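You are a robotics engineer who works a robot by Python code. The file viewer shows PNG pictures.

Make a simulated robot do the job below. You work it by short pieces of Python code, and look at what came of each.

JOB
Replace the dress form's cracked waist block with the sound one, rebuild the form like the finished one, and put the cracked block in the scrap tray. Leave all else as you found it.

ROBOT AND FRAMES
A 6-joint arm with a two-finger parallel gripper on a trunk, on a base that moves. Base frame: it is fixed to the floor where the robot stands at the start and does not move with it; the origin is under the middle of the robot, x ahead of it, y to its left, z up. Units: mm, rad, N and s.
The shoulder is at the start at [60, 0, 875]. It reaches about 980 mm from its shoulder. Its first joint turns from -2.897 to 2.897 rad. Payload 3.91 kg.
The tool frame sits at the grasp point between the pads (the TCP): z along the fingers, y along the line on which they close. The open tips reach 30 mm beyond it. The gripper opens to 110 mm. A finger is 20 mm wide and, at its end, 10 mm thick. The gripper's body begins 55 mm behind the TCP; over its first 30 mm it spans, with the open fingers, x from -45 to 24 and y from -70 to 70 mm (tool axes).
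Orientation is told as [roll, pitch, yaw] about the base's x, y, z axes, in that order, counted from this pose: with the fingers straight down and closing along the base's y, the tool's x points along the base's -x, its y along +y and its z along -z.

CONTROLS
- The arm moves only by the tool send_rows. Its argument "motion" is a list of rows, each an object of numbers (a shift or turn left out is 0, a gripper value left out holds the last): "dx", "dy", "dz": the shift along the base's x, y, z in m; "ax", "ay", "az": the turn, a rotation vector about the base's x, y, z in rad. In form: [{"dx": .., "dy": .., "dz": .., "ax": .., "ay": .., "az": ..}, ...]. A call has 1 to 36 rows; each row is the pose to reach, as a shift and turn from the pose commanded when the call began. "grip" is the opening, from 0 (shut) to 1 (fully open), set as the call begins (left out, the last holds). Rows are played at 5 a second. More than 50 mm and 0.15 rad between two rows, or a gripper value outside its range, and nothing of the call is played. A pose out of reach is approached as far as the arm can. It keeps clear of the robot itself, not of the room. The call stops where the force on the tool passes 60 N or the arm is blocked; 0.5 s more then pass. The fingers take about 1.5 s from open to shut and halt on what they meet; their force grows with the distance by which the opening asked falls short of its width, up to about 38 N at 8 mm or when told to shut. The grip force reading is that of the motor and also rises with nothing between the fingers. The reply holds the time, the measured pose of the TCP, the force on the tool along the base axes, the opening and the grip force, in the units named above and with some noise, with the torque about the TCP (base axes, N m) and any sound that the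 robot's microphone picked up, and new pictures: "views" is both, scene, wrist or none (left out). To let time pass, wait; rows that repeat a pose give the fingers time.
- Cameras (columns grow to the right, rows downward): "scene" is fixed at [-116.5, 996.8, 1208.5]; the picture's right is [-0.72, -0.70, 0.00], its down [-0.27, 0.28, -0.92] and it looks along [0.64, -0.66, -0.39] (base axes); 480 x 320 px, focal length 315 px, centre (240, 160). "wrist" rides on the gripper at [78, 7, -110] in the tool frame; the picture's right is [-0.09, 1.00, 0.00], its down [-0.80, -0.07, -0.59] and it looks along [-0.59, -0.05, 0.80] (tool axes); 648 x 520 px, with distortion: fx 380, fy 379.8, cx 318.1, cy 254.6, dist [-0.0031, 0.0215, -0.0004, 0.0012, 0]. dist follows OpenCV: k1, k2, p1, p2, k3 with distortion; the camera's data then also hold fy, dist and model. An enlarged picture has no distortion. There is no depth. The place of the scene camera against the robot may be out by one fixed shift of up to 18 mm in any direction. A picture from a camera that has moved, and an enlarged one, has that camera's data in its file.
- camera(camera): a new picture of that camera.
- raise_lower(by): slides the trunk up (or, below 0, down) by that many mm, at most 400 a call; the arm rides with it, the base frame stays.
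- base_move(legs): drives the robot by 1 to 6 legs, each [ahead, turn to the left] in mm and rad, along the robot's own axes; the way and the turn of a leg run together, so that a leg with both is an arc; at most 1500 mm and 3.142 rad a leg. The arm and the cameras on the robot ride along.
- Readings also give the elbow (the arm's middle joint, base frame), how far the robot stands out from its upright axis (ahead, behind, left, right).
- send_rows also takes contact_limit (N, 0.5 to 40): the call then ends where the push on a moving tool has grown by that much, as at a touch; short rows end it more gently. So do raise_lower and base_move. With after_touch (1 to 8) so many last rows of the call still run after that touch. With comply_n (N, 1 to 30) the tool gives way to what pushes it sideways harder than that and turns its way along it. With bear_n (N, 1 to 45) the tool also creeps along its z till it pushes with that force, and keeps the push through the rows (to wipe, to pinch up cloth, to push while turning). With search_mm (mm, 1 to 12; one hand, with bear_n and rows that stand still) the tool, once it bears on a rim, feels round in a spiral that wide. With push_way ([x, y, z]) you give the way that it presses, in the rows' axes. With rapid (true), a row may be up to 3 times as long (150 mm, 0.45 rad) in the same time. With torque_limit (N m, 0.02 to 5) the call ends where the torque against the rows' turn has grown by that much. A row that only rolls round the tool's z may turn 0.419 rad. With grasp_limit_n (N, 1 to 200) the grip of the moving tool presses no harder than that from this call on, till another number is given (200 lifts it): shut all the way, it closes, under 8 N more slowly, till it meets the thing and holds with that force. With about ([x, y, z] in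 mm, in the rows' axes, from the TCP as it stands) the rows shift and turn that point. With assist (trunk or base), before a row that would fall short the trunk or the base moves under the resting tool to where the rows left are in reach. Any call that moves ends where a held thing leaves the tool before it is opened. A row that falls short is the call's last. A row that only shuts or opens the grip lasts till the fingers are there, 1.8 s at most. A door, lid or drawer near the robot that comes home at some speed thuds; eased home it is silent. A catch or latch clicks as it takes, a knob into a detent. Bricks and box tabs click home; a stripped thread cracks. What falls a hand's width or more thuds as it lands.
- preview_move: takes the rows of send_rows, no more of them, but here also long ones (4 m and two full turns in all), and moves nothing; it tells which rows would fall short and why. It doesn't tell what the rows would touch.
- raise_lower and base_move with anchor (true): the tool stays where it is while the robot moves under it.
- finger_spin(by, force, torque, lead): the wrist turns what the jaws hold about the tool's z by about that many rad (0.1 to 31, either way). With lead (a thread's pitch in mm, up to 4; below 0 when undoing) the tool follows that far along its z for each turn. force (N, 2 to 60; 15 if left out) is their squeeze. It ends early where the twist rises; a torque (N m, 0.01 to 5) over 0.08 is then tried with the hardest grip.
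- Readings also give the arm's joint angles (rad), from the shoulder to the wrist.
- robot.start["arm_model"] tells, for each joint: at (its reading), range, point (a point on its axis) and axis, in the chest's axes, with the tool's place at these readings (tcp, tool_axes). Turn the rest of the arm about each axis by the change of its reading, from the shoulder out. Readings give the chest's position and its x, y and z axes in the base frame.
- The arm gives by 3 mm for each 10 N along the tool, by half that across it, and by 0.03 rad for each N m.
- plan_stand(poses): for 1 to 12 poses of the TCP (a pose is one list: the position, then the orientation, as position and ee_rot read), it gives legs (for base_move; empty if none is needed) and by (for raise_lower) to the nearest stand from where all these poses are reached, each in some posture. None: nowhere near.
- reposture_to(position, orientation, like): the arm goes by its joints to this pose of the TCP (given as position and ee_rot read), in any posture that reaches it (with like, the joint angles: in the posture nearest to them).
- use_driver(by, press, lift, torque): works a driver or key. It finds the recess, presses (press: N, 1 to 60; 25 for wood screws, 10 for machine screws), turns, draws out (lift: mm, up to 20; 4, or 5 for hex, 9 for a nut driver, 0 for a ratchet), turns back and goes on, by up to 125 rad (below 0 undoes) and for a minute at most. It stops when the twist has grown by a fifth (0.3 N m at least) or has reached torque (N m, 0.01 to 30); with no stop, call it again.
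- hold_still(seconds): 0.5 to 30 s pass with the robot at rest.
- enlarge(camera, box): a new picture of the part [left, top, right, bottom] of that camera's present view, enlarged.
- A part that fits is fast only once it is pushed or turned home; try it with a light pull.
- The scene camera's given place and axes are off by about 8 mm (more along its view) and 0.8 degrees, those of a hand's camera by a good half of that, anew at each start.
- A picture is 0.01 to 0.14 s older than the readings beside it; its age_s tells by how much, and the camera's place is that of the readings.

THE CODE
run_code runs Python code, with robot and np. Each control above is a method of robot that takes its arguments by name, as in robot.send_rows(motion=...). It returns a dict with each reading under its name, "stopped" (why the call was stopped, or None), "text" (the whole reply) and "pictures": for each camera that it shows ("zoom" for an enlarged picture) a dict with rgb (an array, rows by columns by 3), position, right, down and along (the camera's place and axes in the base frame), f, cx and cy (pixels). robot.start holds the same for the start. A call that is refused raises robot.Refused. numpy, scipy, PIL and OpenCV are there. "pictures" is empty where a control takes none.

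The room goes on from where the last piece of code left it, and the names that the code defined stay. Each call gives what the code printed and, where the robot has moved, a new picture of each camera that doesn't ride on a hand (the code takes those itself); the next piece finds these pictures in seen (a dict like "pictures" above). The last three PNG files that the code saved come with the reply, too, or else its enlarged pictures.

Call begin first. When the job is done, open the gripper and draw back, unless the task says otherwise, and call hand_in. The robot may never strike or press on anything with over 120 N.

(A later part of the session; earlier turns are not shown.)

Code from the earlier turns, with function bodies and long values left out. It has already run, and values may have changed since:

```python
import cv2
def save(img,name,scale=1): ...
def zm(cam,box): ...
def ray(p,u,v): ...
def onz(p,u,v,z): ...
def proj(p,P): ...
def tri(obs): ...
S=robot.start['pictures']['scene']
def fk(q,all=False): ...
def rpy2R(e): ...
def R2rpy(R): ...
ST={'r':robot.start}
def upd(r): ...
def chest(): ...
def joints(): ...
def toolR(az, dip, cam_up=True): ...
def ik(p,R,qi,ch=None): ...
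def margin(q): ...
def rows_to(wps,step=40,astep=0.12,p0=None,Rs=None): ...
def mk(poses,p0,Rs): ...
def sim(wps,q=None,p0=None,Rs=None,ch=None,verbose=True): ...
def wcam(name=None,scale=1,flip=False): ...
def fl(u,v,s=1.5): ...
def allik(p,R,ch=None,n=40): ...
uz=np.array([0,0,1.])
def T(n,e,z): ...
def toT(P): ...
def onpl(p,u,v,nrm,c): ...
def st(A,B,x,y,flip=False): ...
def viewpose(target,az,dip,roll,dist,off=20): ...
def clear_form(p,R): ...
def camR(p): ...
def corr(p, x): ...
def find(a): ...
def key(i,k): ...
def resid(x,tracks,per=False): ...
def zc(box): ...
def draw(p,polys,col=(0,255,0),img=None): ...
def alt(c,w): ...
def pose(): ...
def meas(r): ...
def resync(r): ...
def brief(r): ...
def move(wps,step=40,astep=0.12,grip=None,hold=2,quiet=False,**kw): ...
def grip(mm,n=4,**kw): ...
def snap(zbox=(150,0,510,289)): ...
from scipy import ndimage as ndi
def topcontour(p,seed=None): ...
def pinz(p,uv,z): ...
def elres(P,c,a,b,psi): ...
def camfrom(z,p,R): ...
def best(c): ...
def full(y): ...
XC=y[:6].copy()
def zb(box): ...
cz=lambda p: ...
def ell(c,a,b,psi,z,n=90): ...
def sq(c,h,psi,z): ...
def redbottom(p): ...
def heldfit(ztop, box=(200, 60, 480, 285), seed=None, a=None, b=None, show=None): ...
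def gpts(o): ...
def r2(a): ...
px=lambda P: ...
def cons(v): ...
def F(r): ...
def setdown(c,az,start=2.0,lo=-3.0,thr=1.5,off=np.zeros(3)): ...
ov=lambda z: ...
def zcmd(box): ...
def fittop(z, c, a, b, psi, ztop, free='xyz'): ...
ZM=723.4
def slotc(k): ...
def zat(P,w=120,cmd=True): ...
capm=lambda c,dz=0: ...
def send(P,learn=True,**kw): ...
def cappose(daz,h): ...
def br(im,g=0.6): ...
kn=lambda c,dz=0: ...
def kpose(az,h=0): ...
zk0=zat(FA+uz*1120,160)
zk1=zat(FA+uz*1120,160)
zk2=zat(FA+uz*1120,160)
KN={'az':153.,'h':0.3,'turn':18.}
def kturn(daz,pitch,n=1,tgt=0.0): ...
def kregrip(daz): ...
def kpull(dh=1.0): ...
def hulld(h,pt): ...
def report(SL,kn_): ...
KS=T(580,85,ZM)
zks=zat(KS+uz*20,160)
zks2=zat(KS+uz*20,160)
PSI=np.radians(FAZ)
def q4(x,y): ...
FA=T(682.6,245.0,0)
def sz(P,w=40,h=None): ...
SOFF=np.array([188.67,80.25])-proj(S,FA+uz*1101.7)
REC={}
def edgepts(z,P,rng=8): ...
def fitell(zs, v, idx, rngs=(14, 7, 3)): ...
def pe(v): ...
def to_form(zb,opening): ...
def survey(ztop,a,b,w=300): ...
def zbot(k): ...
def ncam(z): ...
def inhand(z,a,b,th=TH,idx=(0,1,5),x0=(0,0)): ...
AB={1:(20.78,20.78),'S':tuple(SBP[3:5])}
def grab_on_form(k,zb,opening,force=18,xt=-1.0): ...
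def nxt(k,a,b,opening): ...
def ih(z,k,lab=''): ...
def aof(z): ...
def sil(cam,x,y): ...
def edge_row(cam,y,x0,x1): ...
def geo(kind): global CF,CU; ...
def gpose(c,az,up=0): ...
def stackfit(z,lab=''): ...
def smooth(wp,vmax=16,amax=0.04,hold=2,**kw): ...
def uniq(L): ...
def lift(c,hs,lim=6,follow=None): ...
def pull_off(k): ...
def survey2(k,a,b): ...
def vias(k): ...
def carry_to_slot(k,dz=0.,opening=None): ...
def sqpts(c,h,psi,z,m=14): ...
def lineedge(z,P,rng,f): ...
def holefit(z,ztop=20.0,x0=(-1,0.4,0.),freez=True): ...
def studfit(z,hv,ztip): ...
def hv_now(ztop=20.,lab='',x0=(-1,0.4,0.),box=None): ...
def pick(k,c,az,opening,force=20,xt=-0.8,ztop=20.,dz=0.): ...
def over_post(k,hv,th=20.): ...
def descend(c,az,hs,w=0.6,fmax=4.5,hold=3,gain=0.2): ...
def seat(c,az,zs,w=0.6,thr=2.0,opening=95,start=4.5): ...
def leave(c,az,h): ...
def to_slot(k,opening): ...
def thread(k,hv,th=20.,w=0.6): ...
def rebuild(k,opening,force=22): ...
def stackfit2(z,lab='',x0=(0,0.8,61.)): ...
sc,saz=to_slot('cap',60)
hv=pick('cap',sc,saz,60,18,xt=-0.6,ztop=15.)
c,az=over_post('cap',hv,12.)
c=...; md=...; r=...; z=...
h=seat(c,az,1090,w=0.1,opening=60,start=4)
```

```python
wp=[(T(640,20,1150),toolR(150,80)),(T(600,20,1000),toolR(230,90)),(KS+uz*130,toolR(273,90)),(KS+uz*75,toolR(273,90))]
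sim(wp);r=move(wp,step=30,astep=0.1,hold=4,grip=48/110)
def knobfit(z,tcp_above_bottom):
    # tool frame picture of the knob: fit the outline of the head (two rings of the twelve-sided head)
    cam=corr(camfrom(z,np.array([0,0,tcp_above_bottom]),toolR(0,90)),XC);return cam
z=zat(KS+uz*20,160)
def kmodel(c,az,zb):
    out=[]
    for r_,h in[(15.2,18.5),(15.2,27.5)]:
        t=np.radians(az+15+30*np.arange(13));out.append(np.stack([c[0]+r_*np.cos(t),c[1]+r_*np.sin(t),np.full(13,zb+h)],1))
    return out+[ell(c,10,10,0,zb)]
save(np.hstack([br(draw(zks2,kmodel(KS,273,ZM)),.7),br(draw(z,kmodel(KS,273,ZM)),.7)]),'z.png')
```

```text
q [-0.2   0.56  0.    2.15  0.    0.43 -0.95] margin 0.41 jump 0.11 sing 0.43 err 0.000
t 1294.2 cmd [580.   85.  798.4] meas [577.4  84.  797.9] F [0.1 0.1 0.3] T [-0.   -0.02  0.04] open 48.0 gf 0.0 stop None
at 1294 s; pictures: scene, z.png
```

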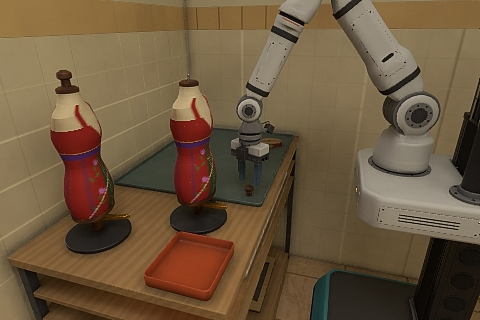

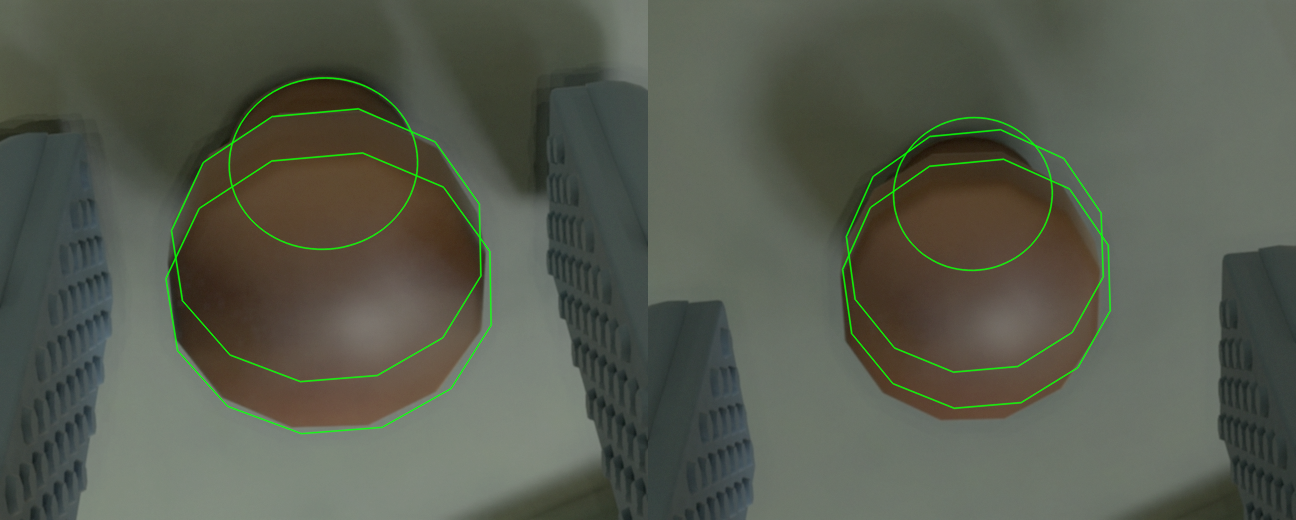

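```python
def knobpos(z,zb=-37.2):
    # the knob's place in the frame of a hand that points straight down, heading +x
    cam=corr(camfrom(z,np.zeros(3),toolR(0,90)),XC)
    f=np.log(cv2.GaussianBlur(z['rgb'].astype(np.float32),(0,0),0.8)+12)
    g=np.sqrt(sum(ndi.sobel(f[...,c_],a)**2 for c_ in range(3) for a in(0,1)))
    def pts(v):
        out=[]
        for h,ks in[(18.3,(-2,-1,0)),(27.0,(4,5,6))]:
            for k in ks:
                t=np.radians(v[2]+15+30*np.array([k,k+1]))+np.pi;P=np.stack([v[0]+14.95*np.cos(t),v[1]+14.95*np.sin(t),np.full(2,zb+h)],1)
                out.append(P[0]+(P[1]-P[0])*np.linspace(.1,.9,8)[:,None])
        return proj(cam,np.vstack(out))
    gs=ndi.gaussian_filter(g,1.5)
    sc_=lambda v:-ndi.map_coordinates(gs,pts(v).T[::-1],order=1).clip(0,1.0).mean()
    grid=[(x,y_,a) for x in np.arange(-3,3.1,0.25) for y_ in np.arange(-2.5,2.6,0.25) for a in(-8,-4,0,4)]
    v=min(grid,key=sc_)
    from scipy.optimize import minimize
    v=minimize(sc_,v,method='Nelder-Mead').x
    im=br(z['rgb'],.7).copy()
    for u in pts(v):cv2.circle(im,(int(round(u[0])),int(round(u[1]))),1,(0,255,0),-1)
    return v,im
for z_ in (zk0,zk1,zk2,zks,zks2): print(knobpos(z_)[0].round(2))
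fk_=np.array([np.cos(np.radians(273)),np.sin(np.radians(273)),0]);lk=np.cross(uz,fk_)
KS2=KS-1.5*fk_+0.7*lk
r=move([(KS2+uz*37.4,toolR(273,90))],step=5,hold=4,contact_limit=3)
v,im=knobpos(zat(KS2+uz*20,160));print(v.round(2));save(im,'z.png')
```

```text
[-2.07 -0.    0.  ]
[ 3.18  0.2  -3.61]
[ 3.12  0.19 -4.19]
[ 3.05 -1.35 -8.41]
[ 3.03 -1.26 -4.23]
t 1296.8 cmd [581.2  86.1 760.8] meas [578.3  85.3 761. ] F [-0.1  0.1  0.3] T [ 0.01 -0.03  0.04] open 48.0 gf 0.0 stop None
[ 3.41  0.43 -3.95]
at 1297 s; pictures: scene, z.png
```

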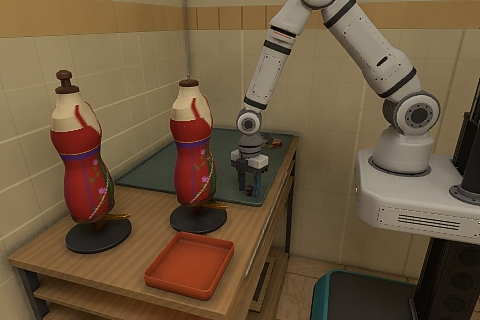

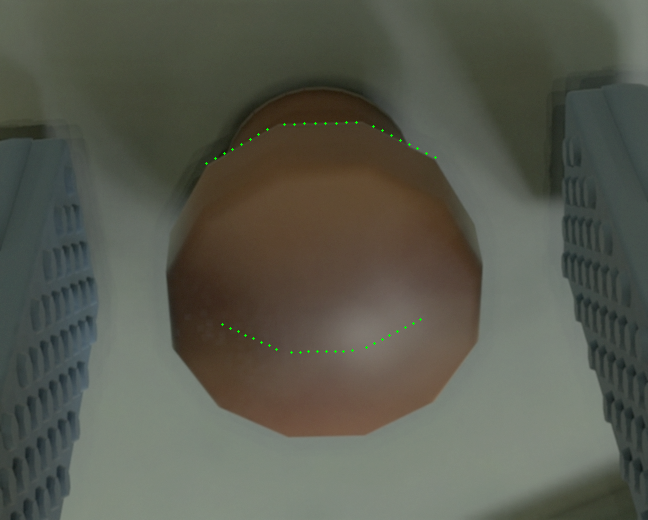

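```python
def knobpos(z,zb=-37.2):
    cam=corr(camfrom(z,np.zeros(3),toolR(0,90)),XC)
    f=np.log(cv2.GaussianBlur(z['rgb'].astype(np.float32),(0,0),0.8)+12)
    g=np.sqrt(sum(ndi.sobel(f[...,c_],a)**2 for c_ in range(3) for a in(0,1)))
    def pts(v):
        out=[]
        for h,ks in[(18.3,(-2,-1,0)),(27.0,(4,5,6))]:
            for k in ks:
                t=np.radians(v[2]+15+30*np.array([k,k+1]));P=np.stack([v[0]+14.95*np.cos(t),v[1]+14.95*np.sin(t),np.full(2,zb+h)],1)
                out.append(P[0]+(P[1]-P[0])*np.linspace(.1,.9,8)[:,None])
        return proj(cam,np.vstack(out))
    gs=ndi.gaussian_filter(g,1.5)
    sc_=lambda v:-ndi.map_coordinates(gs,pts(v).T[::-1],order=1).clip(0,0.5).mean()
    grid=[(x,y_,a) for x in np.arange(-2.5,2.6,0.25) for y_ in np.arange(-2,2.1,0.25) for a in(-8,-4,0.1,4)]
    v=min(grid,key=sc_)
    from scipy.optimize import minimize
    v=minimize(sc_,np.array(v)+0.01,method='Nelder-Mead').x
    im=br(z['rgb'],.7).copy()
    for u in pts(v):cv2.circle(im,(int(round(u[0])),int(round(u[1]))),1,(0,255,0),-1)
    return v,im
for z_ in (zk0,zk1,zk2,zks,zks2): print(knobpos(z_)[0].round(2))
v,im=knobpos(zat(KS2+uz*20,160));print(v.round(2));save(np.hstack([knobpos(zk2)[1],im]),'z.png')
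```

```text
[-1.15 -0.53 -3.14]
[-1.46  0.75 -4.21]
[-1.53  1.01 -3.98]
[ 0.01  0.26 -3.99]
[ 0.01  0.26 -3.99]
[-0.49  0.51 -3.99]
at 1297 s; pictures: z.png
```

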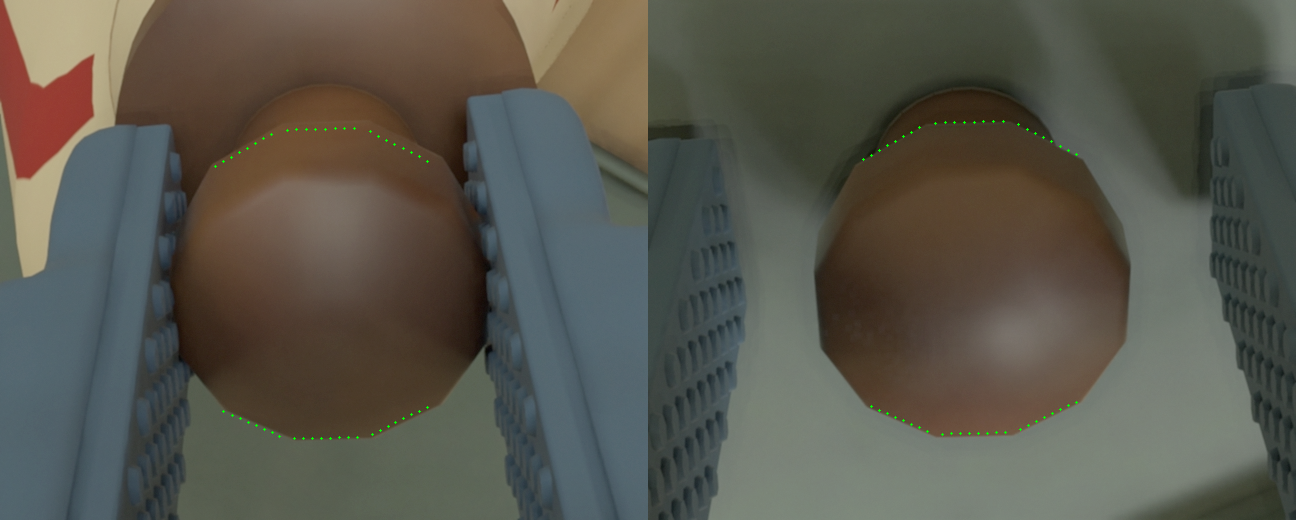

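```python
r=grip(0,8,grasp_limit_n=30);brief(r)
r=move([(KS2+uz*50,toolR(273,90))],step=4,hold=3)
vk,im=knobpos(zat(pose()[0]-17*uz,160));print(vk.round(2))
KA=T(682.8,244.9,0)
wp=[(T(590,70,1000),toolR(273,90)),(T(600,70,1196),toolR(273,90)),kpose(273,60),kpose(273,30)]
sim(wp);r=move(wp,step=22,hold=4)
vk,im=knobpos(zat(pose()[0]-17*uz,160));print(vk.round(2))
z=zat(FA+uz*1115,120)
s_=sz(FA+uz*1122,40)
save(br(draw(z,[ell(KA,1.95,1.95,0,1115.3),sq(KA,6.27,PSI,1101.7)]),.7),'z.png');save(br(s_['rgb'],.6),'s.png',2)
```

```text
t 1299.4 cmd [581.2  86.1 760.8] meas [578.7  85.3 761.2] F [ 0.   0.  -0.1] T [-0.01 -0.02  0.03] open 28.2 gf 28.7 stop None
t 1300.9 cmd [581.2  86.1 773.4] meas [578.9  85.6 772.5] F [-0.1  0.3  0. ] T [ 0.03  0.05 -0.01] open 28.2 gf 29.2 stop None
[-0.7   0.27 -4.12]
q [-0.44  0.46  0.    1.15 -0.    1.54 -0.72] margin 0.38 jump 0.14 sing 0.47 err 0.000
t 1308.0 cmd [ 682.8  244.9 1166. ] meas [ 680.6  244.4 1166.4] F [-0.2 -0.3 -0.3] T [-0.01  0.    0.01] open 28.2 gf 29.2 stop None
[-0.7   0.47 -4.65]
at 1308 s; pictures: scene, z.png, s.png
```

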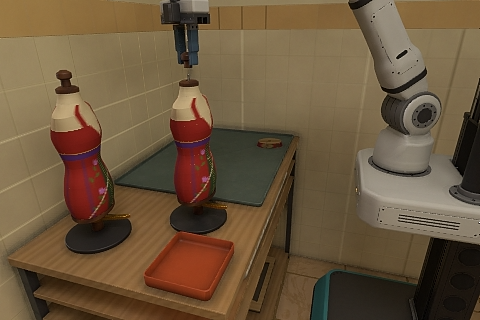

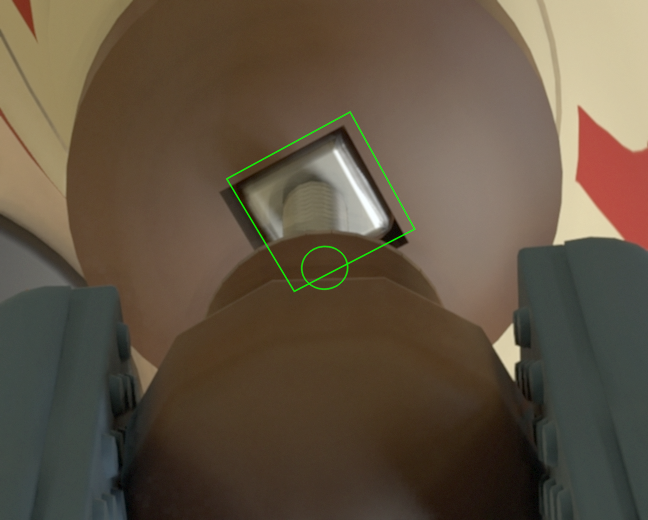

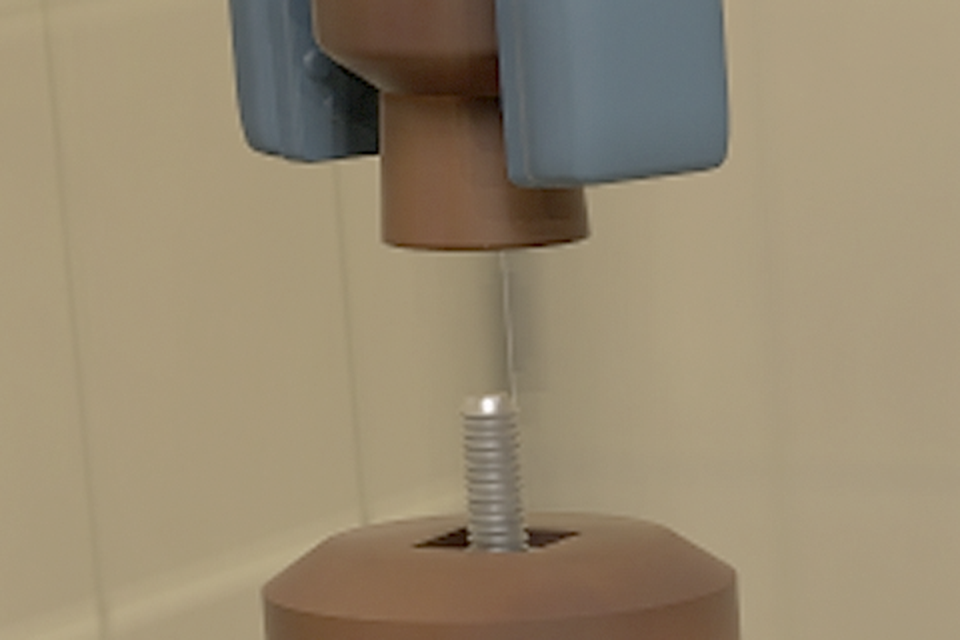

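```python
KA=T(683.5,245.2,0)
r=move([kpose(273,18.5)],step=4,hold=4,contact_limit=3)
s1=sz(FA+uz*1118,40)
out=[]
for h in np.arange(17,5,-0.75):
    r=send([kpose(273,h)]*4,learn=False,views='none');f=F(r);out.append((float(h),f.round(1).tolist()))
    if np.abs(f[:2]).max()>0.8: KA=KA+T(*np.clip(f[:2]*0.2,-.4,.4),0)
    if f[2]>2.5:break
print(out,toT(KA))
KN.update(az=273.,h=float(h),turn=0.)
save(br(np.hstack([s1['rgb'],sz(FA+uz*1118,40)['rgb']]),.6),'s.png',1.5)
```

```text
t 1309.6 cmd [ 683.5  245.2 1154.5] meas [ 681.7  244.2 1154.3] F [ 0.   0.  -0.3] T [-0.01  0.   -0.04] open 28.2 gf 28.5 stop None
[(17.0, [0.1, 0.3, -0.3]), (16.25, [0.2, -0.2, -0.1]), (15.5, [-0.2, 0.3, 0.4]), (14.75, [-0.3, -0.1, 0.2]), (14.0, [-0.2, -0.1, -0.2]), (13.25, [0.1, 0.0, -0.2]), (12.5, [0.1, 0.0, -0.2]), (11.75, [-0.3, 0.2, -0.2]), (11.0, [-0.1, 0.1, 0.2]), (10.25, [0.2, -0.4, 0.1]), (9.5, [-1.3, -0.0, -0.4]), (8.75, [-2.4, -0.5, -0.9]), (8.0, [1.4, 1.0, 0.8]), (7.25, [0.2, -0.1, 1.1]), (6.5, [-0.2, 0.4, 3.1])] [683.11687344 245.29399942   0.        ]
at 1323 s; pictures: scene, s.png
```

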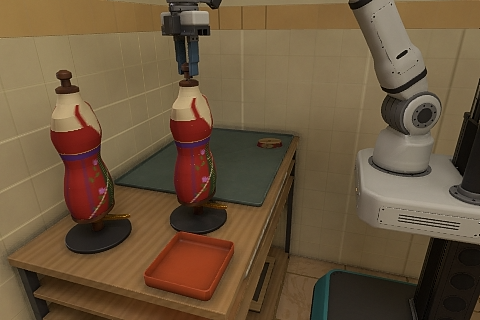

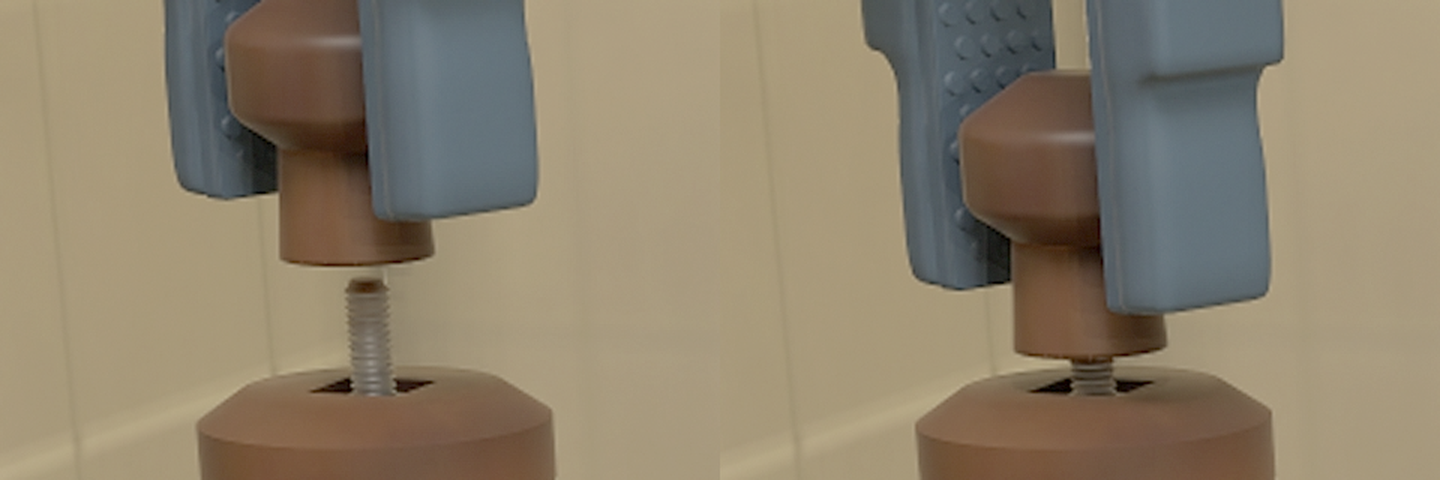

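```python
fd=lambda az:np.array([np.cos(np.radians(az)),np.sin(np.radians(az)),0])
KN['ecc']=0.7;KX=KA-0.7*fd(273)
def kpose(az,h=0): return KX+KN['ecc']*fd(az)+uz*(1136+h),toolR(az,90)
def kstep(daz,press=2.0,pitch=1.0,**kw):
    global KX
    a0,h0=KN['az'],KN['h'];m=max(1,int(np.ceil(abs(daz)/7)))
    P=[kpose(a0+daz*k/m,h0+pitch*daz/360*k/m) for k in range(1,m+1)]
    r=send(P+[P[-1]]*3,learn=False,**kw);f=F(r)
    KN['az']+=daz;KN['h']+=pitch*daz/360;KN['turn']+=daz
    print('turn',KN['turn'],'h %.2f'%KN['h'],f.round(1),'Tz',r['wrist_torque'][2],r['opening'],toT(meas(r)[0]).round(1),'q7',r['joint angles'][6],r['stopped'],[l for l in r['text'].split('\n') if 'soun' in l])
    KN['h']+=np.clip((f[2]-press)*0.15,-.4,.4)
    if np.abs(f[:2]).max()>1.5: KX=KX+T(*np.clip(f[:2]*0.07,-.25,.25),0)
    return r
for k in range(6):
    r=kstep(-30)
    if r['stopped'] or abs(r['wrist_torque'][2])>0.15 or np.abs(F(r)).max()>7:break
h0=KN['h']
for dh in (1,2,2.7):
    r=send([kpose(KN['az'],h0+dh)]*5,learn=False);print('pull',dh,F(r).round(1))
    if F(r)[2]<-2:break
r=send([kpose(KN['az'],h0+0.3)]*4,learn=False);KN['h']=h0+0.3;brief(r)
save(br(sz(FA+uz*1118,40)['rgb'],.6),'s.png',1.5)
```

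```text
turn -30.0 h 6.42 [ 0.1 -0.2  3. ] Tz 0.02 28.2 [ 680.9  245.4 1142.7] q7 -0.195 None []
turn -60.0 h 6.48 [-0.3 -0.1  2.9] Tz 0.05 28.2 [ 681.   245.9 1142.3] q7 0.33 None []
turn -90.0 h 6.54 [0.  0.1 2.7] Tz 0.02 28.2 [ 682.1  246.4 1142. ] q7 0.857 None []
turn -120.0 h 6.56 [ 1.  -2.   2.8] Tz 0.0 28.2 [ 682.   246.4 1141.7] q7 1.386 None []
turn -150.0 h 6.60 [-0.1 -0.   0.8] Tz 0.04 28.2 [ 682.9  246.9 1141.8] q7 1.906 None []
turn -180.0 h 6.33 [-0.4 -0.2  2.6] Tz 0.03 28.2 [ 682.8  246.9 1142.5] q7 2.429 None []
pull 1 [-0.4  0.3  0.6]
pull 2 [-1.1 -0.1 -2.2]
t 1336.4 cmd [ 683.8  246.4 1142.7] meas [ 682.8  246.9 1142.4] F [-0.9 -0.3  0. ] T [-0.04  0.01  0.01] open 28.2 gf 28.5 stop None
at 1336 s; pictures: scene, s.png
```

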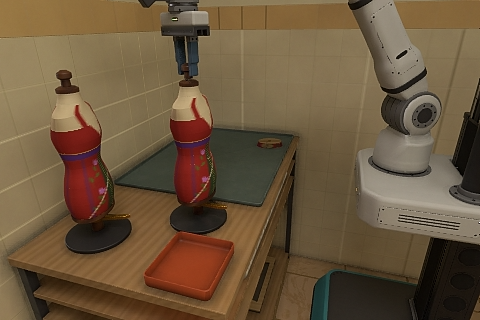

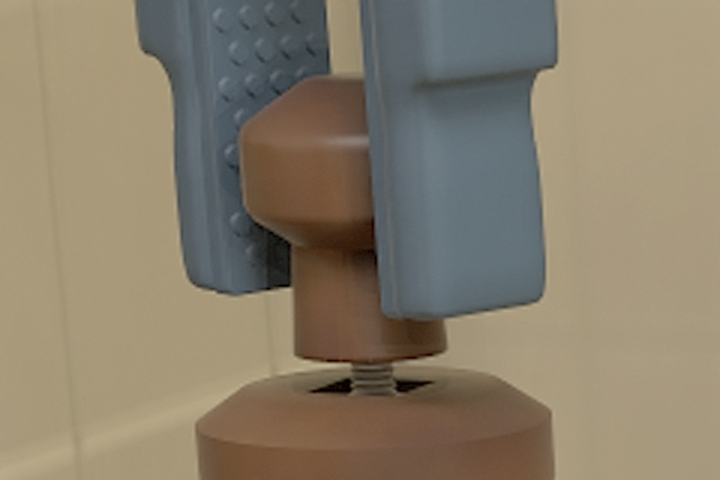

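```python
def kregrip(daz):
    grip(42,4);KN['ecc']=0.
    a0=KN['az'];m=int(np.ceil(abs(daz)/15))
    P=[kpose(a0+daz*k/m,KN['h']) for k in range(1,m+1)]
    r=send(P+[P[-1]]*3,learn=False);KN['az']+=daz
    r=grip(0,6,grasp_limit_n=200);print('regrip',F(r).round(1),r['opening'],r['grip_force'],'q7',r['joint angles'][6]);return r
stop=False
for s_ in range(4):
    kregrip(270 if s_ else 266)
    for k in range(3):
        r=kstep(-90,press=0.5,torque_limit=0.15)
        if r['stopped'] or abs(r['wrist_torque'][2])>0.12 or np.abs(F(r)).max()>8:stop=True;break
    if stop:break
print(KN,toT(KX))
save(br(sz(FA+uz*1118,40)['rgb'],.6),'s.png',1.5)
```

```text
regrip [ 0.  -0.3 -0.1] 27.8 37.9 q7 -2.215
turn -270.0 h 6.47 [ 0.2 -2.7  0.4] Tz 0.05 27.8 [ 681.   244.7 1140.7] q7 -0.642 None []
turn -360.0 h 6.21 [-3.8  1.  -0. ] Tz 0.03 27.8 [ 682.1  246.8 1140.3] q7 0.929 None []
turn -450.0 h 5.88 [ 1.   3.3 -0.2] Tz 0.03 27.8 [ 683.2  244.9 1140.5] q7 2.501 None []
regrip [0.2 0.9 0.7] 27.7 37.5 q7 -2.217
turn -540.0 h 5.53 [-0.2 -0.5  0.4] Tz 0.01 27.7 [ 682.  246. 1141.] q7 -0.648 None []
turn -630.0 h 5.27 [-0.7  0.1  0.6] Tz 0.01 27.7 [ 682.1  245.9 1140.4] q7 0.923 None []
turn -720.0 h 5.03 [-0.7 -0.4  0.5] Tz -0.02 27.7 [ 682.9  245.9 1139.9] q7 2.496 None []
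regrip [0.4 1.1 0.7] 27.4 38.1 q7 -2.218
turn -810.0 h 4.79 [-1.5 -0.6 -0.1] Tz -0.01 27.4 [ 681.3  244.1 1139.1] q7 -0.646 None []
turn -900.0 h 4.44 [-1.3 -0.2 -0. ] Tz -0.01 27.4 [ 681.   246.5 1139. ] q7 0.922 None []
turn -990.0 h 4.11 [ 1.3  0.  -0. ] Tz -0.03 27.4 [ 683.   246.6 1138.7] q7 2.498 None []
regrip [-0.2 -0.9  0.7] 27.8 38.4 q7 -2.211
turn -1080.0 h 3.79 [5.  1.7 0.6] Tz 0.01 27.8 [ 682.5  245.6 1139.4] q7 -0.641 None []
turn -1170.0 h 3.54 [ 3.6 -1.2  1. ] Tz 0.04 27.8 [ 682.9  245.3 1139.8] q7 0.929 None []
turn -1260.0 h 3.37 [-2.  -3.8  0.3] Tz 0.02 27.8 [ 682.6  244.7 1138.8] q7 2.501 None []
{'az': 89.0, 'h': np.float64(3.340500000000001), 'turn': -1260.0, 'ecc': 0.0} [683.66509647 245.68838185   0.        ]
at 1407 s; pictures: scene, s.png
```

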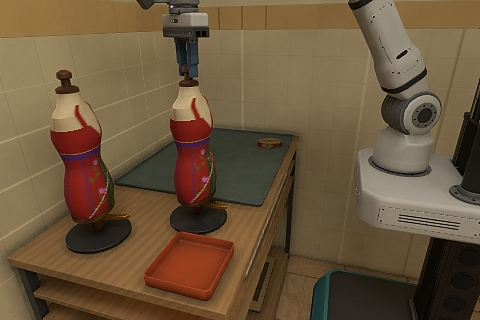

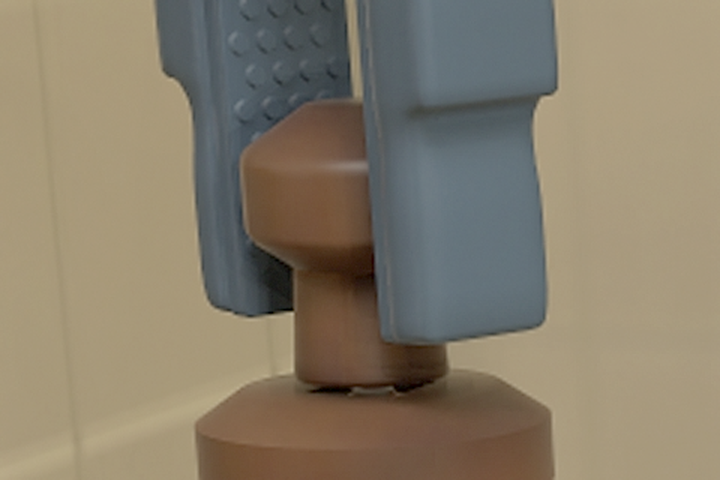

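```python
grip(42,4);KX=T(683.3,245.5,0)
kregrip(270)
step=20
while KN['az']>95:
    r=kstep(-step,press=0.5);tz=r['wrist_torque'][2]
    if r['stopped'] or np.abs(F(r)).max()>8:break
    if tz>0.33:break
    if tz>0.08:step=3
    elif KN['turn']<-1380:step=10
print(KN)
save(br(sz(FA+uz*1118,40)['rgb'],.6),'s.png',1.5)
```

```text
regrip [-0.2  0.   0.3] 27.8 37.7 q7 -2.217
turn -1280.0 h 3.28 [2.6 1.1 0.7] Tz 0.0 27.8 [ 682.4  244.9 1139.5] q7 -1.868 None []
turn -1300.0 h 3.26 [2.9 1.4 3.2] Tz 0.0 27.8 [ 682.1  244.4 1139.3] q7 -1.52 None []
turn -1320.0 h 3.60 [ 0.3 -2.8  0.7] Tz 0.02 27.8 [ 681.9  244.6 1139.4] q7 -1.169 None []
turn -1340.0 h 3.58 [-0.9 -0.3  0.9] Tz -0.01 27.8 [ 681.6  245.4 1139.2] q7 -0.82 None []
turn -1360.0 h 3.58 [-0.5 -0.2  0.2] Tz 0.0 27.8 [ 681.1  245.2 1139.4] q7 -0.471 None []
turn -1380.0 h 3.48 [-0.9  2.   1. ] Tz 0.03 27.8 [ 680.6  245.1 1139.4] q7 -0.12 None []
turn -1400.0 h 3.49 [-0.3  0.2  0.3] Tz -0.01 27.8 [ 682.   245.4 1139.2] q7 0.229 None []
turn -1410.0 h 3.44 [-0.3  0.   0.3] Tz 0.01 27.8 [ 681.8  245.9 1139.2] q7 0.398 None []
turn -1420.0 h 3.38 [-0.7  0.2  0.4] Tz 0.07 27.8 [ 681.7  245.8 1139.1] q7 0.574 None []
turn -1430.0 h 3.35 [-0.5 -0.1  0.6] Tz 0.14 27.8 [ 681.8  245.7 1139.1] q7 0.744 None []
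turn -1433.0 h 3.35 [-0.4 -0.2  0.5] Tz 0.25 27.8 [ 682.  246. 1139.] q7 0.794 None []
turn -1436.0 h 3.33 [-0.1 -0.6  0.2] Tz 0.29 27.8 [ 681.9  246.  1139.3] q7 0.843 None []
turn -1439.0 h 3.28 [-0.6 -0.   0.5] Tz 0.27 27.8 [ 681.9  246.2 1139.3] q7 0.897 None []
turn -1442.0 h 3.27 [-0.3 -0.1  0.5] Tz 0.26 27.8 [ 681.9  246.6 1139.2] q7 0.949 None []
turn -1445.0 h 3.26 [ 0.1 -0.4  0.9] Tz 0.44 28.0 [ 681.9  246.  1139.2] q7 0.998 None []
{'az': 174.0, 'h': np.float64(3.314111111111113), 'turn': -1445.0, 'ecc': 0.0}
at 1433 s; pictures: scene, s.png
```

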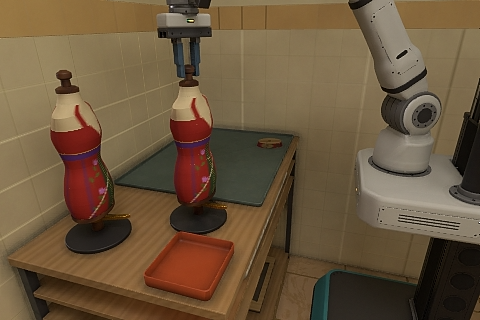

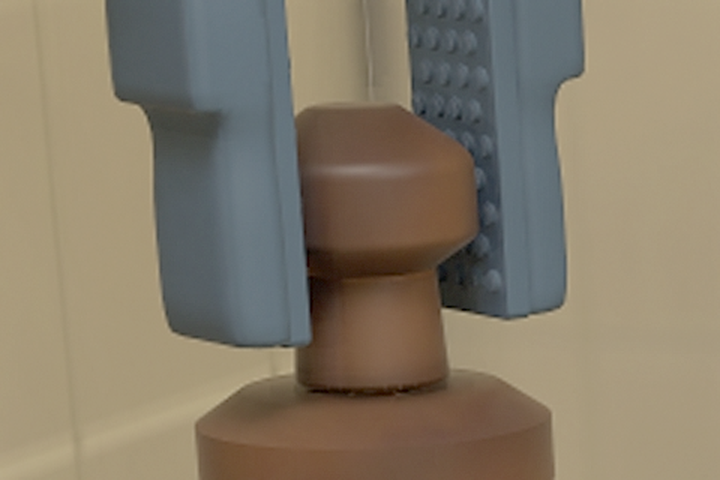

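```python
r=send([kpose(KN['az']+0.6,KN['h'])]*3,learn=False);brief(r)
r=grip(50,5);r=move([kpose(KN['az'],60)],step=10,hold=2)
for uv in [(362,686),(447,578),(585,605),(521,731)]: print(toT(onz(S,uv[0]/2.5-SOFF[0],uv[1]/2.5-SOFF[1],745)).round())
wp=[(T(540,330,1200),toolR(207,90)),(T(540,430,1000),toolR(207,90))];sim(wp)
r=move(wp,step=25,astep=0.08,hold=4,grip=1.0)
TA=zcmd([0,0,648,520]);save(br(TA['rgb'],.8),'z.png',1.5)
```

```text
t 1433.3 cmd [ 683.6  245.6 1139.3] meas [ 681.9  246.  1139.2] F [-0.2  0.1  0.5] T [-0.   -0.03  0.35] open 28.0 gf 38.6 stop None
t 1436.6 cmd [ 683.6  245.6 1196. ] meas [ 682.3  246.1 1194.3] F [ 0.  -0.2  0.5] T [ 0.04  0.04 -0.01] open 50.2 gf 0.0 stop None
[680. 510. 745.]
[683. 351. 745.]
[537. 352. 745.]
[536. 516. 745.]
q [-0.85  0.51  0.    1.52 -0.    1.11  0.84] margin 0.41 jump 0.08 sing 1.11 err 0.000
t 1440.9 cmd [ 540.  430. 1000.] meas [538.3 430.2 998.7] F [ 0.   0.7 -0.2] T [-0.01 -0.02  0.01] open 109.6 gf 0.0 stop None
at 1441 s; pictures: scene, z.png
```

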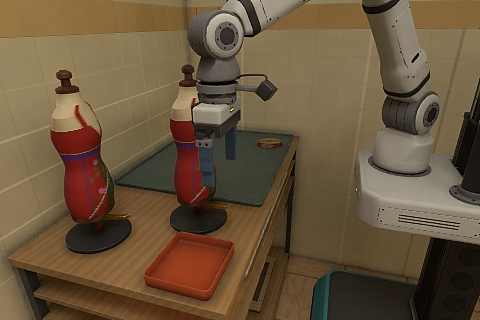

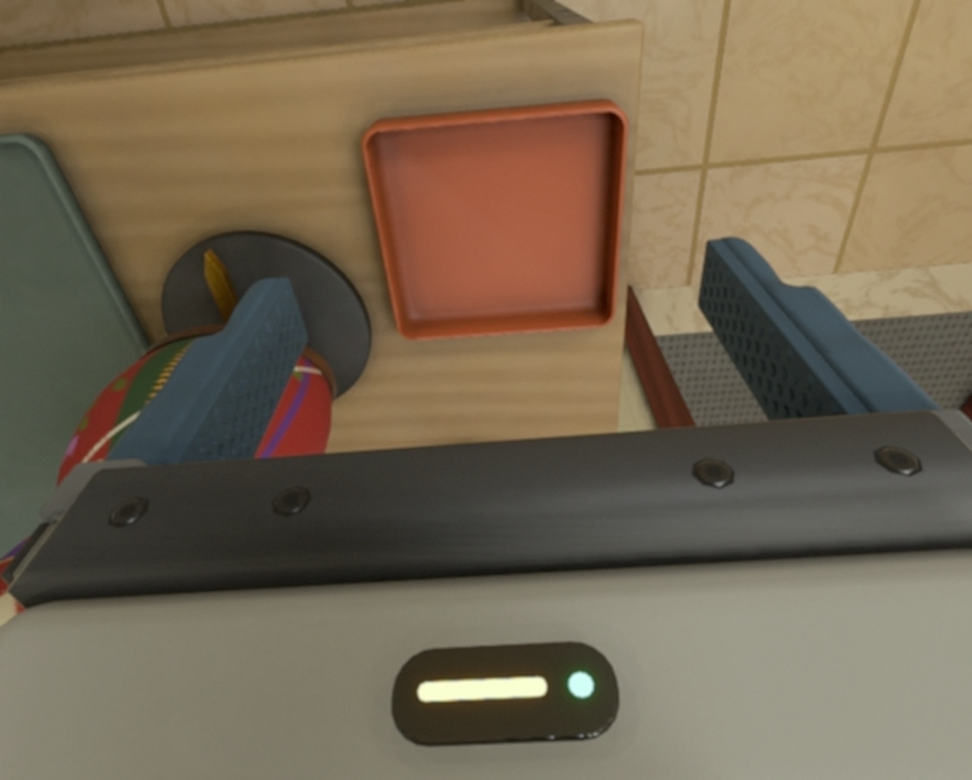

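```python
cs=[((364,128),(585,605)),((627,102),(521,731)),((614,325),(362,686)),((403,339),(447,578))]
for a,b in cs:
    P,e=tri([(TA,a[0]/1.5,a[1]/1.5),(S,b[0]/2.5-SOFF[0],b[1]/2.5-SOFF[1])]);print(toT(P).round(),np.round(e,1),toT(onz(TA,a[0]/1.5,a[1]/1.5,745)).round())
c9,az9=REC[9]['sc'],REC[9]['saz']
wp=[(T(490,330,1080),toolR(207,90)),(T(500,0,1060),toolR(207,90)),(T(580,-300,950),toolR(az9+180,90)),(c9+uz*110,toolR(az9+180,90))]
q,mm,jump,sing,err=sim(wp);assert mm>0.08 and sing>0.25
r=move(wp,step=28,astep=0.08,hold=4,grip=98/110)
z=zat(c9+uz*20,300);v,md,n_=fitell([z],[c9[0],c9[1],ZM+20,*AB[9],np.radians(az9)],[0,1,5]);print(pe(v),md,n_,toT(c9),az9)
save(br(draw(z,[ell(v[:2],*v[3:],v[2])]),.8),'z.png')
```

```text
[538. 355. 748.] [2.5 2.5] [541. 355. 745.]
[540. 512. 741.] [2.5 2.5] [542. 512. 745.]
[685. 510. 747.] [6. 6.] [694. 511. 745.]
[685. 353. 749.] [3.8 3.8] [692. 353. 745.]
q [ 0.68  0.74  0.    1.62  0.    0.78 -0.99] margin 0.41 jump 0.13 sing 0.78 err 0.000
t 1448.7 cmd [ 612.  -368.   833.4] meas [ 609.2 -367.8  831.5] F [0.  0.2 0.1] T [ 0.    0.   -0.01] open 97.5 gf 0.1 stop None
n 613.56 e -369.52 z 743.40 a 51.11 b 37.17 yaw 43.72 0.06460895936246071 174 [ 612.  -368.   723.4] 45
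at 1449 s; pictures: scene, z.png
```

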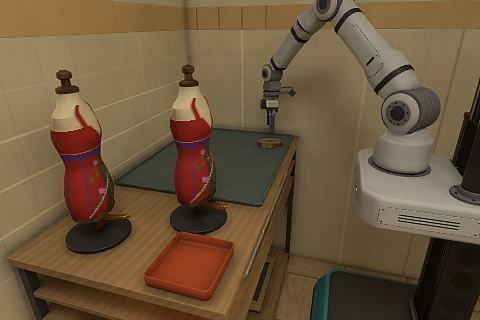

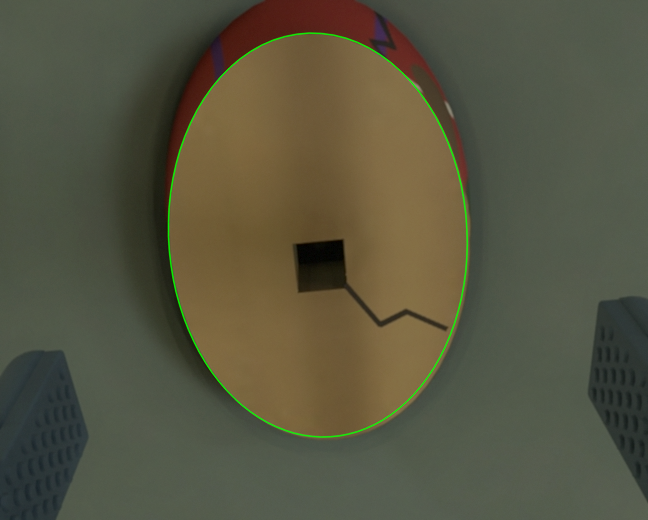

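```python
c9b=np.array([v[0],v[1],ZM]);a9=np.degrees(v[5])+180+0.5
r=move([(c9b+uz*65,toolR(a9,90)),(c9b+uz*34,toolR(a9,90))],step=6,hold=4,contact_limit=3);assert not r['stopped']
r=grip(0,8,grasp_limit_n=22);brief(r)
r=move([(c9b+uz*50,toolR(a9,90))],step=4,hold=4)
z=zat(pose()[0]-14*uz,380);v,md,n_=fitell([z],[c9b[0],c9b[1],ZM+36,*AB[9],np.radians(a9)],[0,1,2,5]);print(pe(v),md,n_,toT(c9b))
assert abs(v[2]-(ZM+36))<3
TC=T(614,432,0)
wp=[(c9b+uz*130,toolR(a9,90)),(T(540,-100,900),toolR(207,90)),(T(520,100,900),toolR(207,90)),(T(500,250,900),toolR(207,90)),(T(520,400,900),toolR(207,90)),(TC+uz*850,toolR(207,90))]
sim(wp)
```

```text
STOP stopped in row 13: the force on the tool changed by as much as was ask
t 1451.9 cmd [ 613.6 -369.5  773.5] meas [ 612.1 -370.4  773.5] F [-0.7 -0.3  1. ] T [-0.07 -0.02 -0.03] open 97.4 gf 0.1 stop stopped in row 13: the force on the tool changed by as much as was asked; the commanded pose now lies on the row's line, as far along as the tool got
Traceback (most recent call last):
  File "code115", line 3, in <module>
    r=move([(c9b+uz*65,toolR(a9,90)),(c9b+uz*34,toolR(a9,90))],step=6,hold=4,contact_limit=3);assert not r['stopped']
                                                                                                     ^^^^^^^^^^^^^^^^
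AssertionError
at 1452 s; pictures: scene
```

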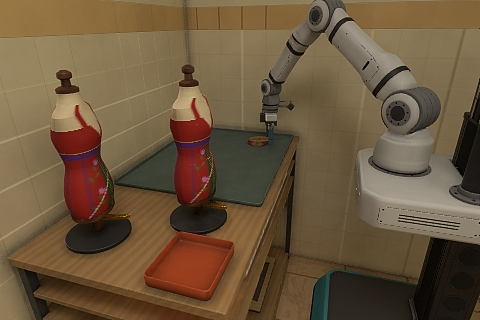

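```python
print(ST['r']['text'])
save(br(zm('scene',[235,115,295,155])['rgb'],.7),'s.png',2)
save(br(zcmd([0,0,648,520])['rgb'],.7),'z.png',1.4)
```

```text
time_s: 1451.9
position: [714.3, -54.2, 773.7]
ee_rot: [0.001, 0.0, 0.77]
force: [-0.5, -0.6, 1.0]
wrist_torque: [-0.05, -0.05, -0.03]
opening: 97.4
grip_force: 0.1
joint angles: [0.677, 0.843, 0.0, 1.614, 0.0, 0.686, -0.983]
elbow: [457.2, 0.5, 1238.6]
joints allow a turn about the tool's z of: [4.014, -1.92]
trunk travel left (down, up): [-429.0, 181.0]
robot x, y, heading: [86.1, 38.3, 0.467]
stands out: [578.0, 260.0, 267.0, 432.0]
chest position: [86.2, 42.1, 1004.8]
chest axes: [[0.8931, 0.45, 0.0], [-0.45, 0.8931, -0.0001], [0.0, 0.0001, 1.0]]
stopped in row 13: the force on the tool changed by as much as was asked; the commanded pose now lies on the row's line, as far along as the tool got
at 1452 s; pictures: s.png, z.png
```

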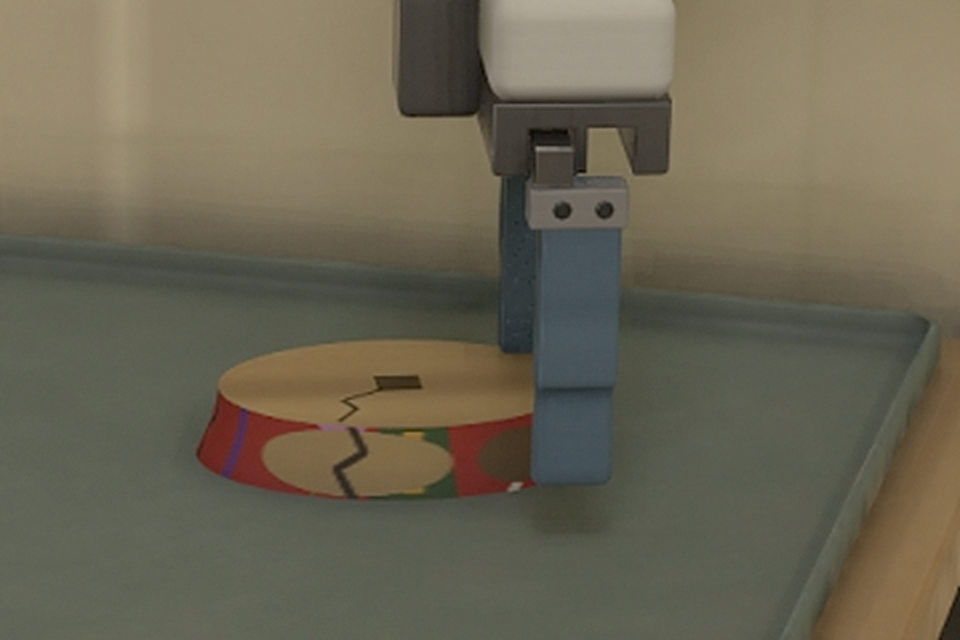

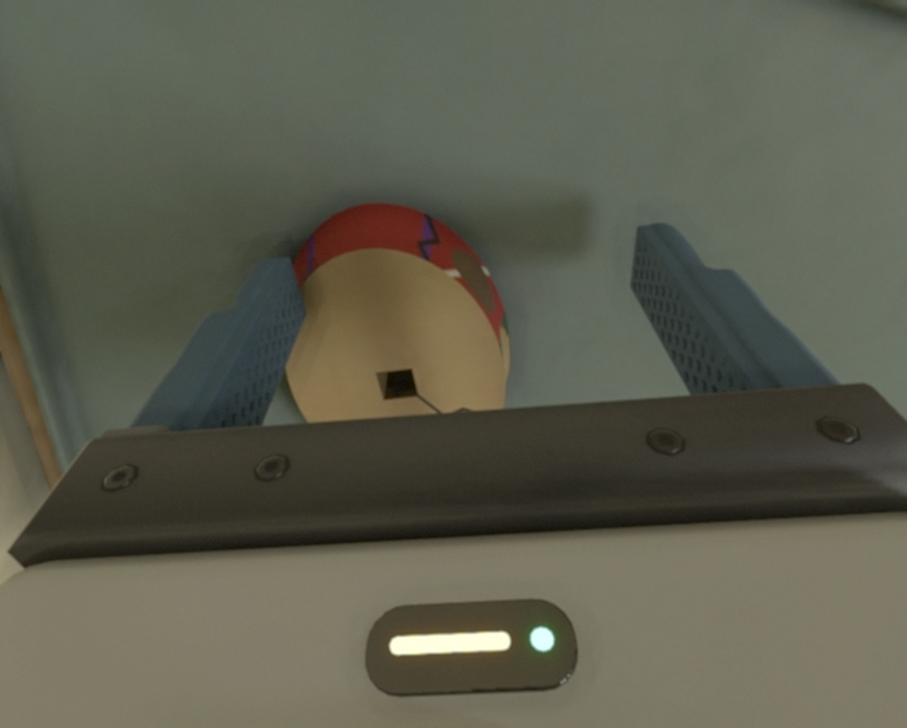

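```python
zz=zcmd([0,0,648,520]);g=onz(zz,399/1.4,384/1.4,ZM+20);print(toT(g).round(1))
p,R=pose()
r=move([(p+uz*60,R)],step=8,hold=2)
r=move([(np.array([g[0],g[1],ZM+110]),R)],step=12,hold=4)
z=zat(g,300)
bestv=None
for da in (-20,-10,0,10,20):
    v,md,n_=fitell([z],[g[0],g[1],ZM+20,*AB[9],np.radians(az9+da)],[0,1,5],rngs=(25,14,7,3))
    if bestv is None or md<bestv[1]:bestv=(v,md,n_)
v,md,n_=bestv;print(pe(v),md,n_)
save(br(draw(z,[ell(v[:2],*v[3:],v[2]),sq(v[:2],6.27,v[5],v[2])]),.8),'z.png')
save(robot.camera(camera='scene')['pictures']['scene']['rgb'],'s.png',2.5)
```

```text
[ 660.3 -381.7  743.4]
t 1454.0 cmd [ 613.6 -369.5  832.9] meas [ 611.4 -369.2  832.8] F [-0.4  0.1  0.5] T [-0.02 -0.04  0.  ] open 97.5 gf 0.0 stop None
t 1455.9 cmd [ 660.3 -381.7  833. ] meas [ 657.8 -382.   832.6] F [ 0.5  0.1 -0. ] T [0.02 0.01 0.01] open 97.5 gf 0.0 stop None
n 662.39 e -382.78 z 743.40 a 51.11 b 37.17 yaw 46.72 0.05952182143347878 237
at 1456 s; pictures: scene, z.png, s.png
```

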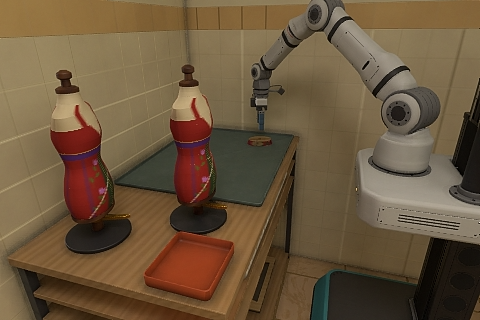

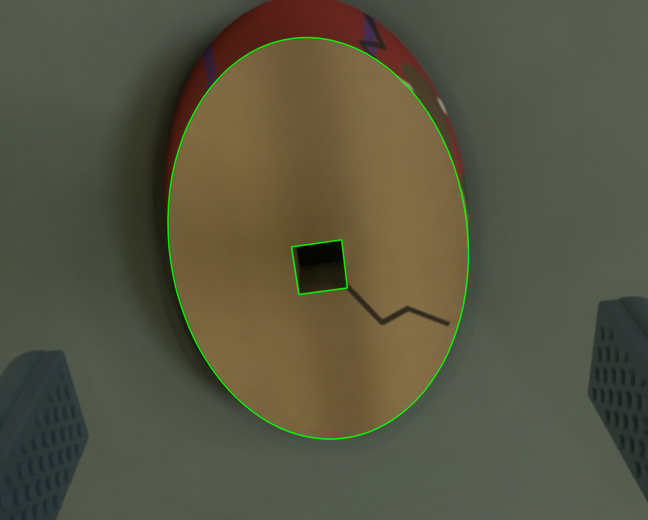

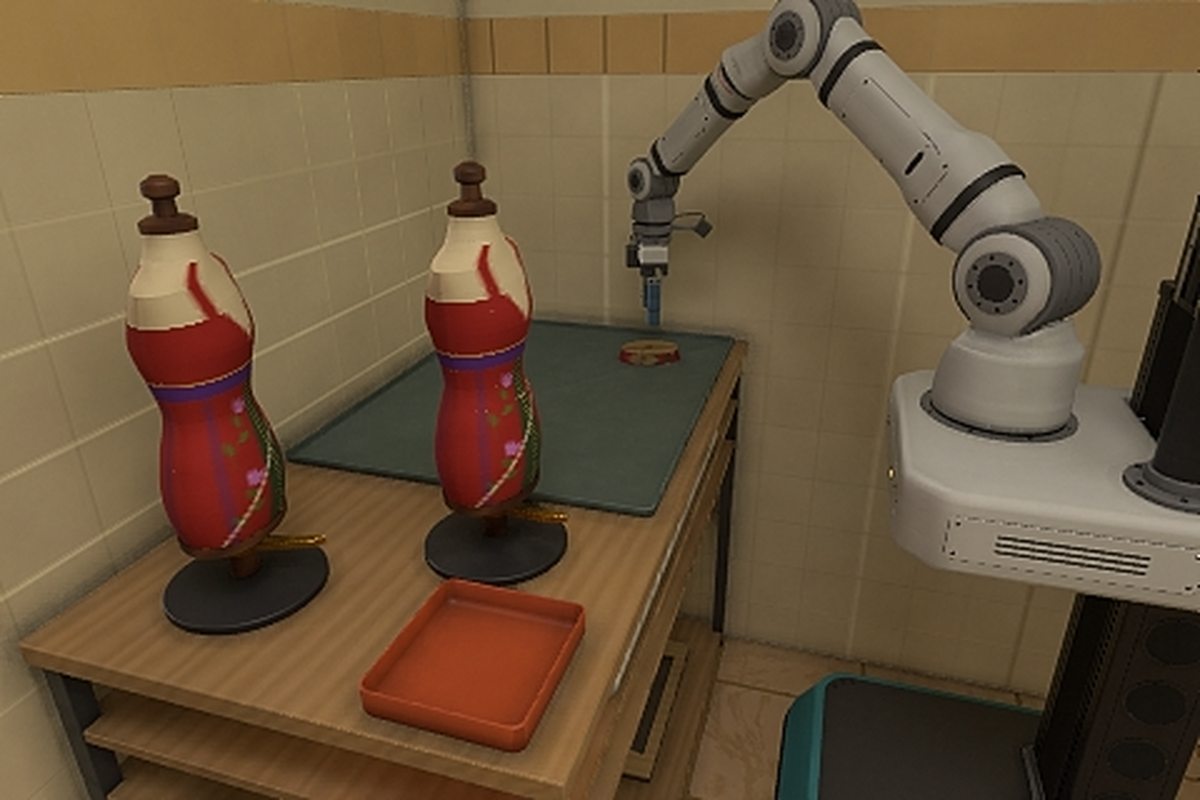

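```python
c9b=np.array([v[0],v[1],ZM]);a9=np.degrees(v[5])+180
def chk(zt):
    z=zat(c9b+uz*(zt-ZM),400);v,md,n_=fitell([z],[c9b[0],c9b[1],zt,*AB[9],np.radians(a9)],[0,1,5]);print(pe(v),round(md,2),n_,(toT(v[:3])-toT(c9b))[:2].round(1));return z,v,md
r=move([(c9b+uz*58,toolR(a9,90))],step=6,hold=4,contact_limit=3);assert not r['stopped']
z,v,md=chk(ZM+20);save(br(z['rgb'],.8),'z.png');assert md<0.2 and np.linalg.norm(v[:2]-c9b[:2])<3
r=move([(c9b+uz*34,toolR(a9,90))],step=4,hold=4,contact_limit=3);assert not r['stopped']
z,v,md=chk(ZM+20);assert md<0.25 and np.linalg.norm(v[:2]-c9b[:2])<3
r=grip(0,8,grasp_limit_n=22);brief(r)
r=move([(c9b+uz*50,toolR(a9,90))],step=4,hold=4)
z,v,md=chk(ZM+36);save(br(z['rgb'],.8),'z.png')
save(br(zm('scene',[230,115,290,155])['rgb'],.7),'s.png',1.5)
TC=T(614,432,0)
wp=[(c9b+uz*130,toolR(a9,90)),(T(560,-100,920),toolR(207,90)),(T(540,80,920),toolR(207,90)),(T(500,170,920),toolR(207,90)),(T(500,330,920),toolR(207,90)),(T(560,432,900),toolR(207,90)),(TC+uz*850,toolR(207,90))]
sim(wp)
```

```text
t 1458.9 cmd [ 662.4 -382.8  781.4] meas [ 660.3 -382.1  781.9] F [-0.2 -0.5  0.2] T [-0.01  0.05  0.06] open 97.5 gf 0.1 stop None
n 661.07 e -382.88 z 743.40 a 51.11 b 37.17 yaw 226.01 0.1 240 [-1.3 -0.1]
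t 1461.1 cmd [ 662.4 -382.8  757.9] meas [ 660.2 -382.7  760.2] F [0.1 0.1 0.3] T [0.06 0.   0.02] open 97.5 gf 0.1 stop None
n 661.16 e -383.01 z 743.40 a 51.11 b 37.17 yaw 227.60 0.07 168 [-1.2 -0.2]
t 1463.7 cmd [ 662.4 -382.8  757.9] meas [ 659.7 -383.2  758.3] F [0.  0.2 0.5] T [ 0.02 -0.01  0.  ] open 77.9 gf 22.2 stop None
t 1465.4 cmd [ 662.4 -382.8  773.5] meas [ 660.9 -382.4  774.7] F [ 0.1  0.3 -0.6] T [ 0.02 -0.    0.01] open 77.9 gf 22.0 stop None
n 660.96 e -383.24 z 759.40 a 51.11 b 37.17 yaw 227.79 0.07 171 [-1.4 -0.5]
q [-0.76  0.81  0.    1.42 -0.    0.91  0.75] margin 0.32 jump 0.13 sing 0.68 err 0.000
at 1465 s; pictures: scene, z.png, s.png
```

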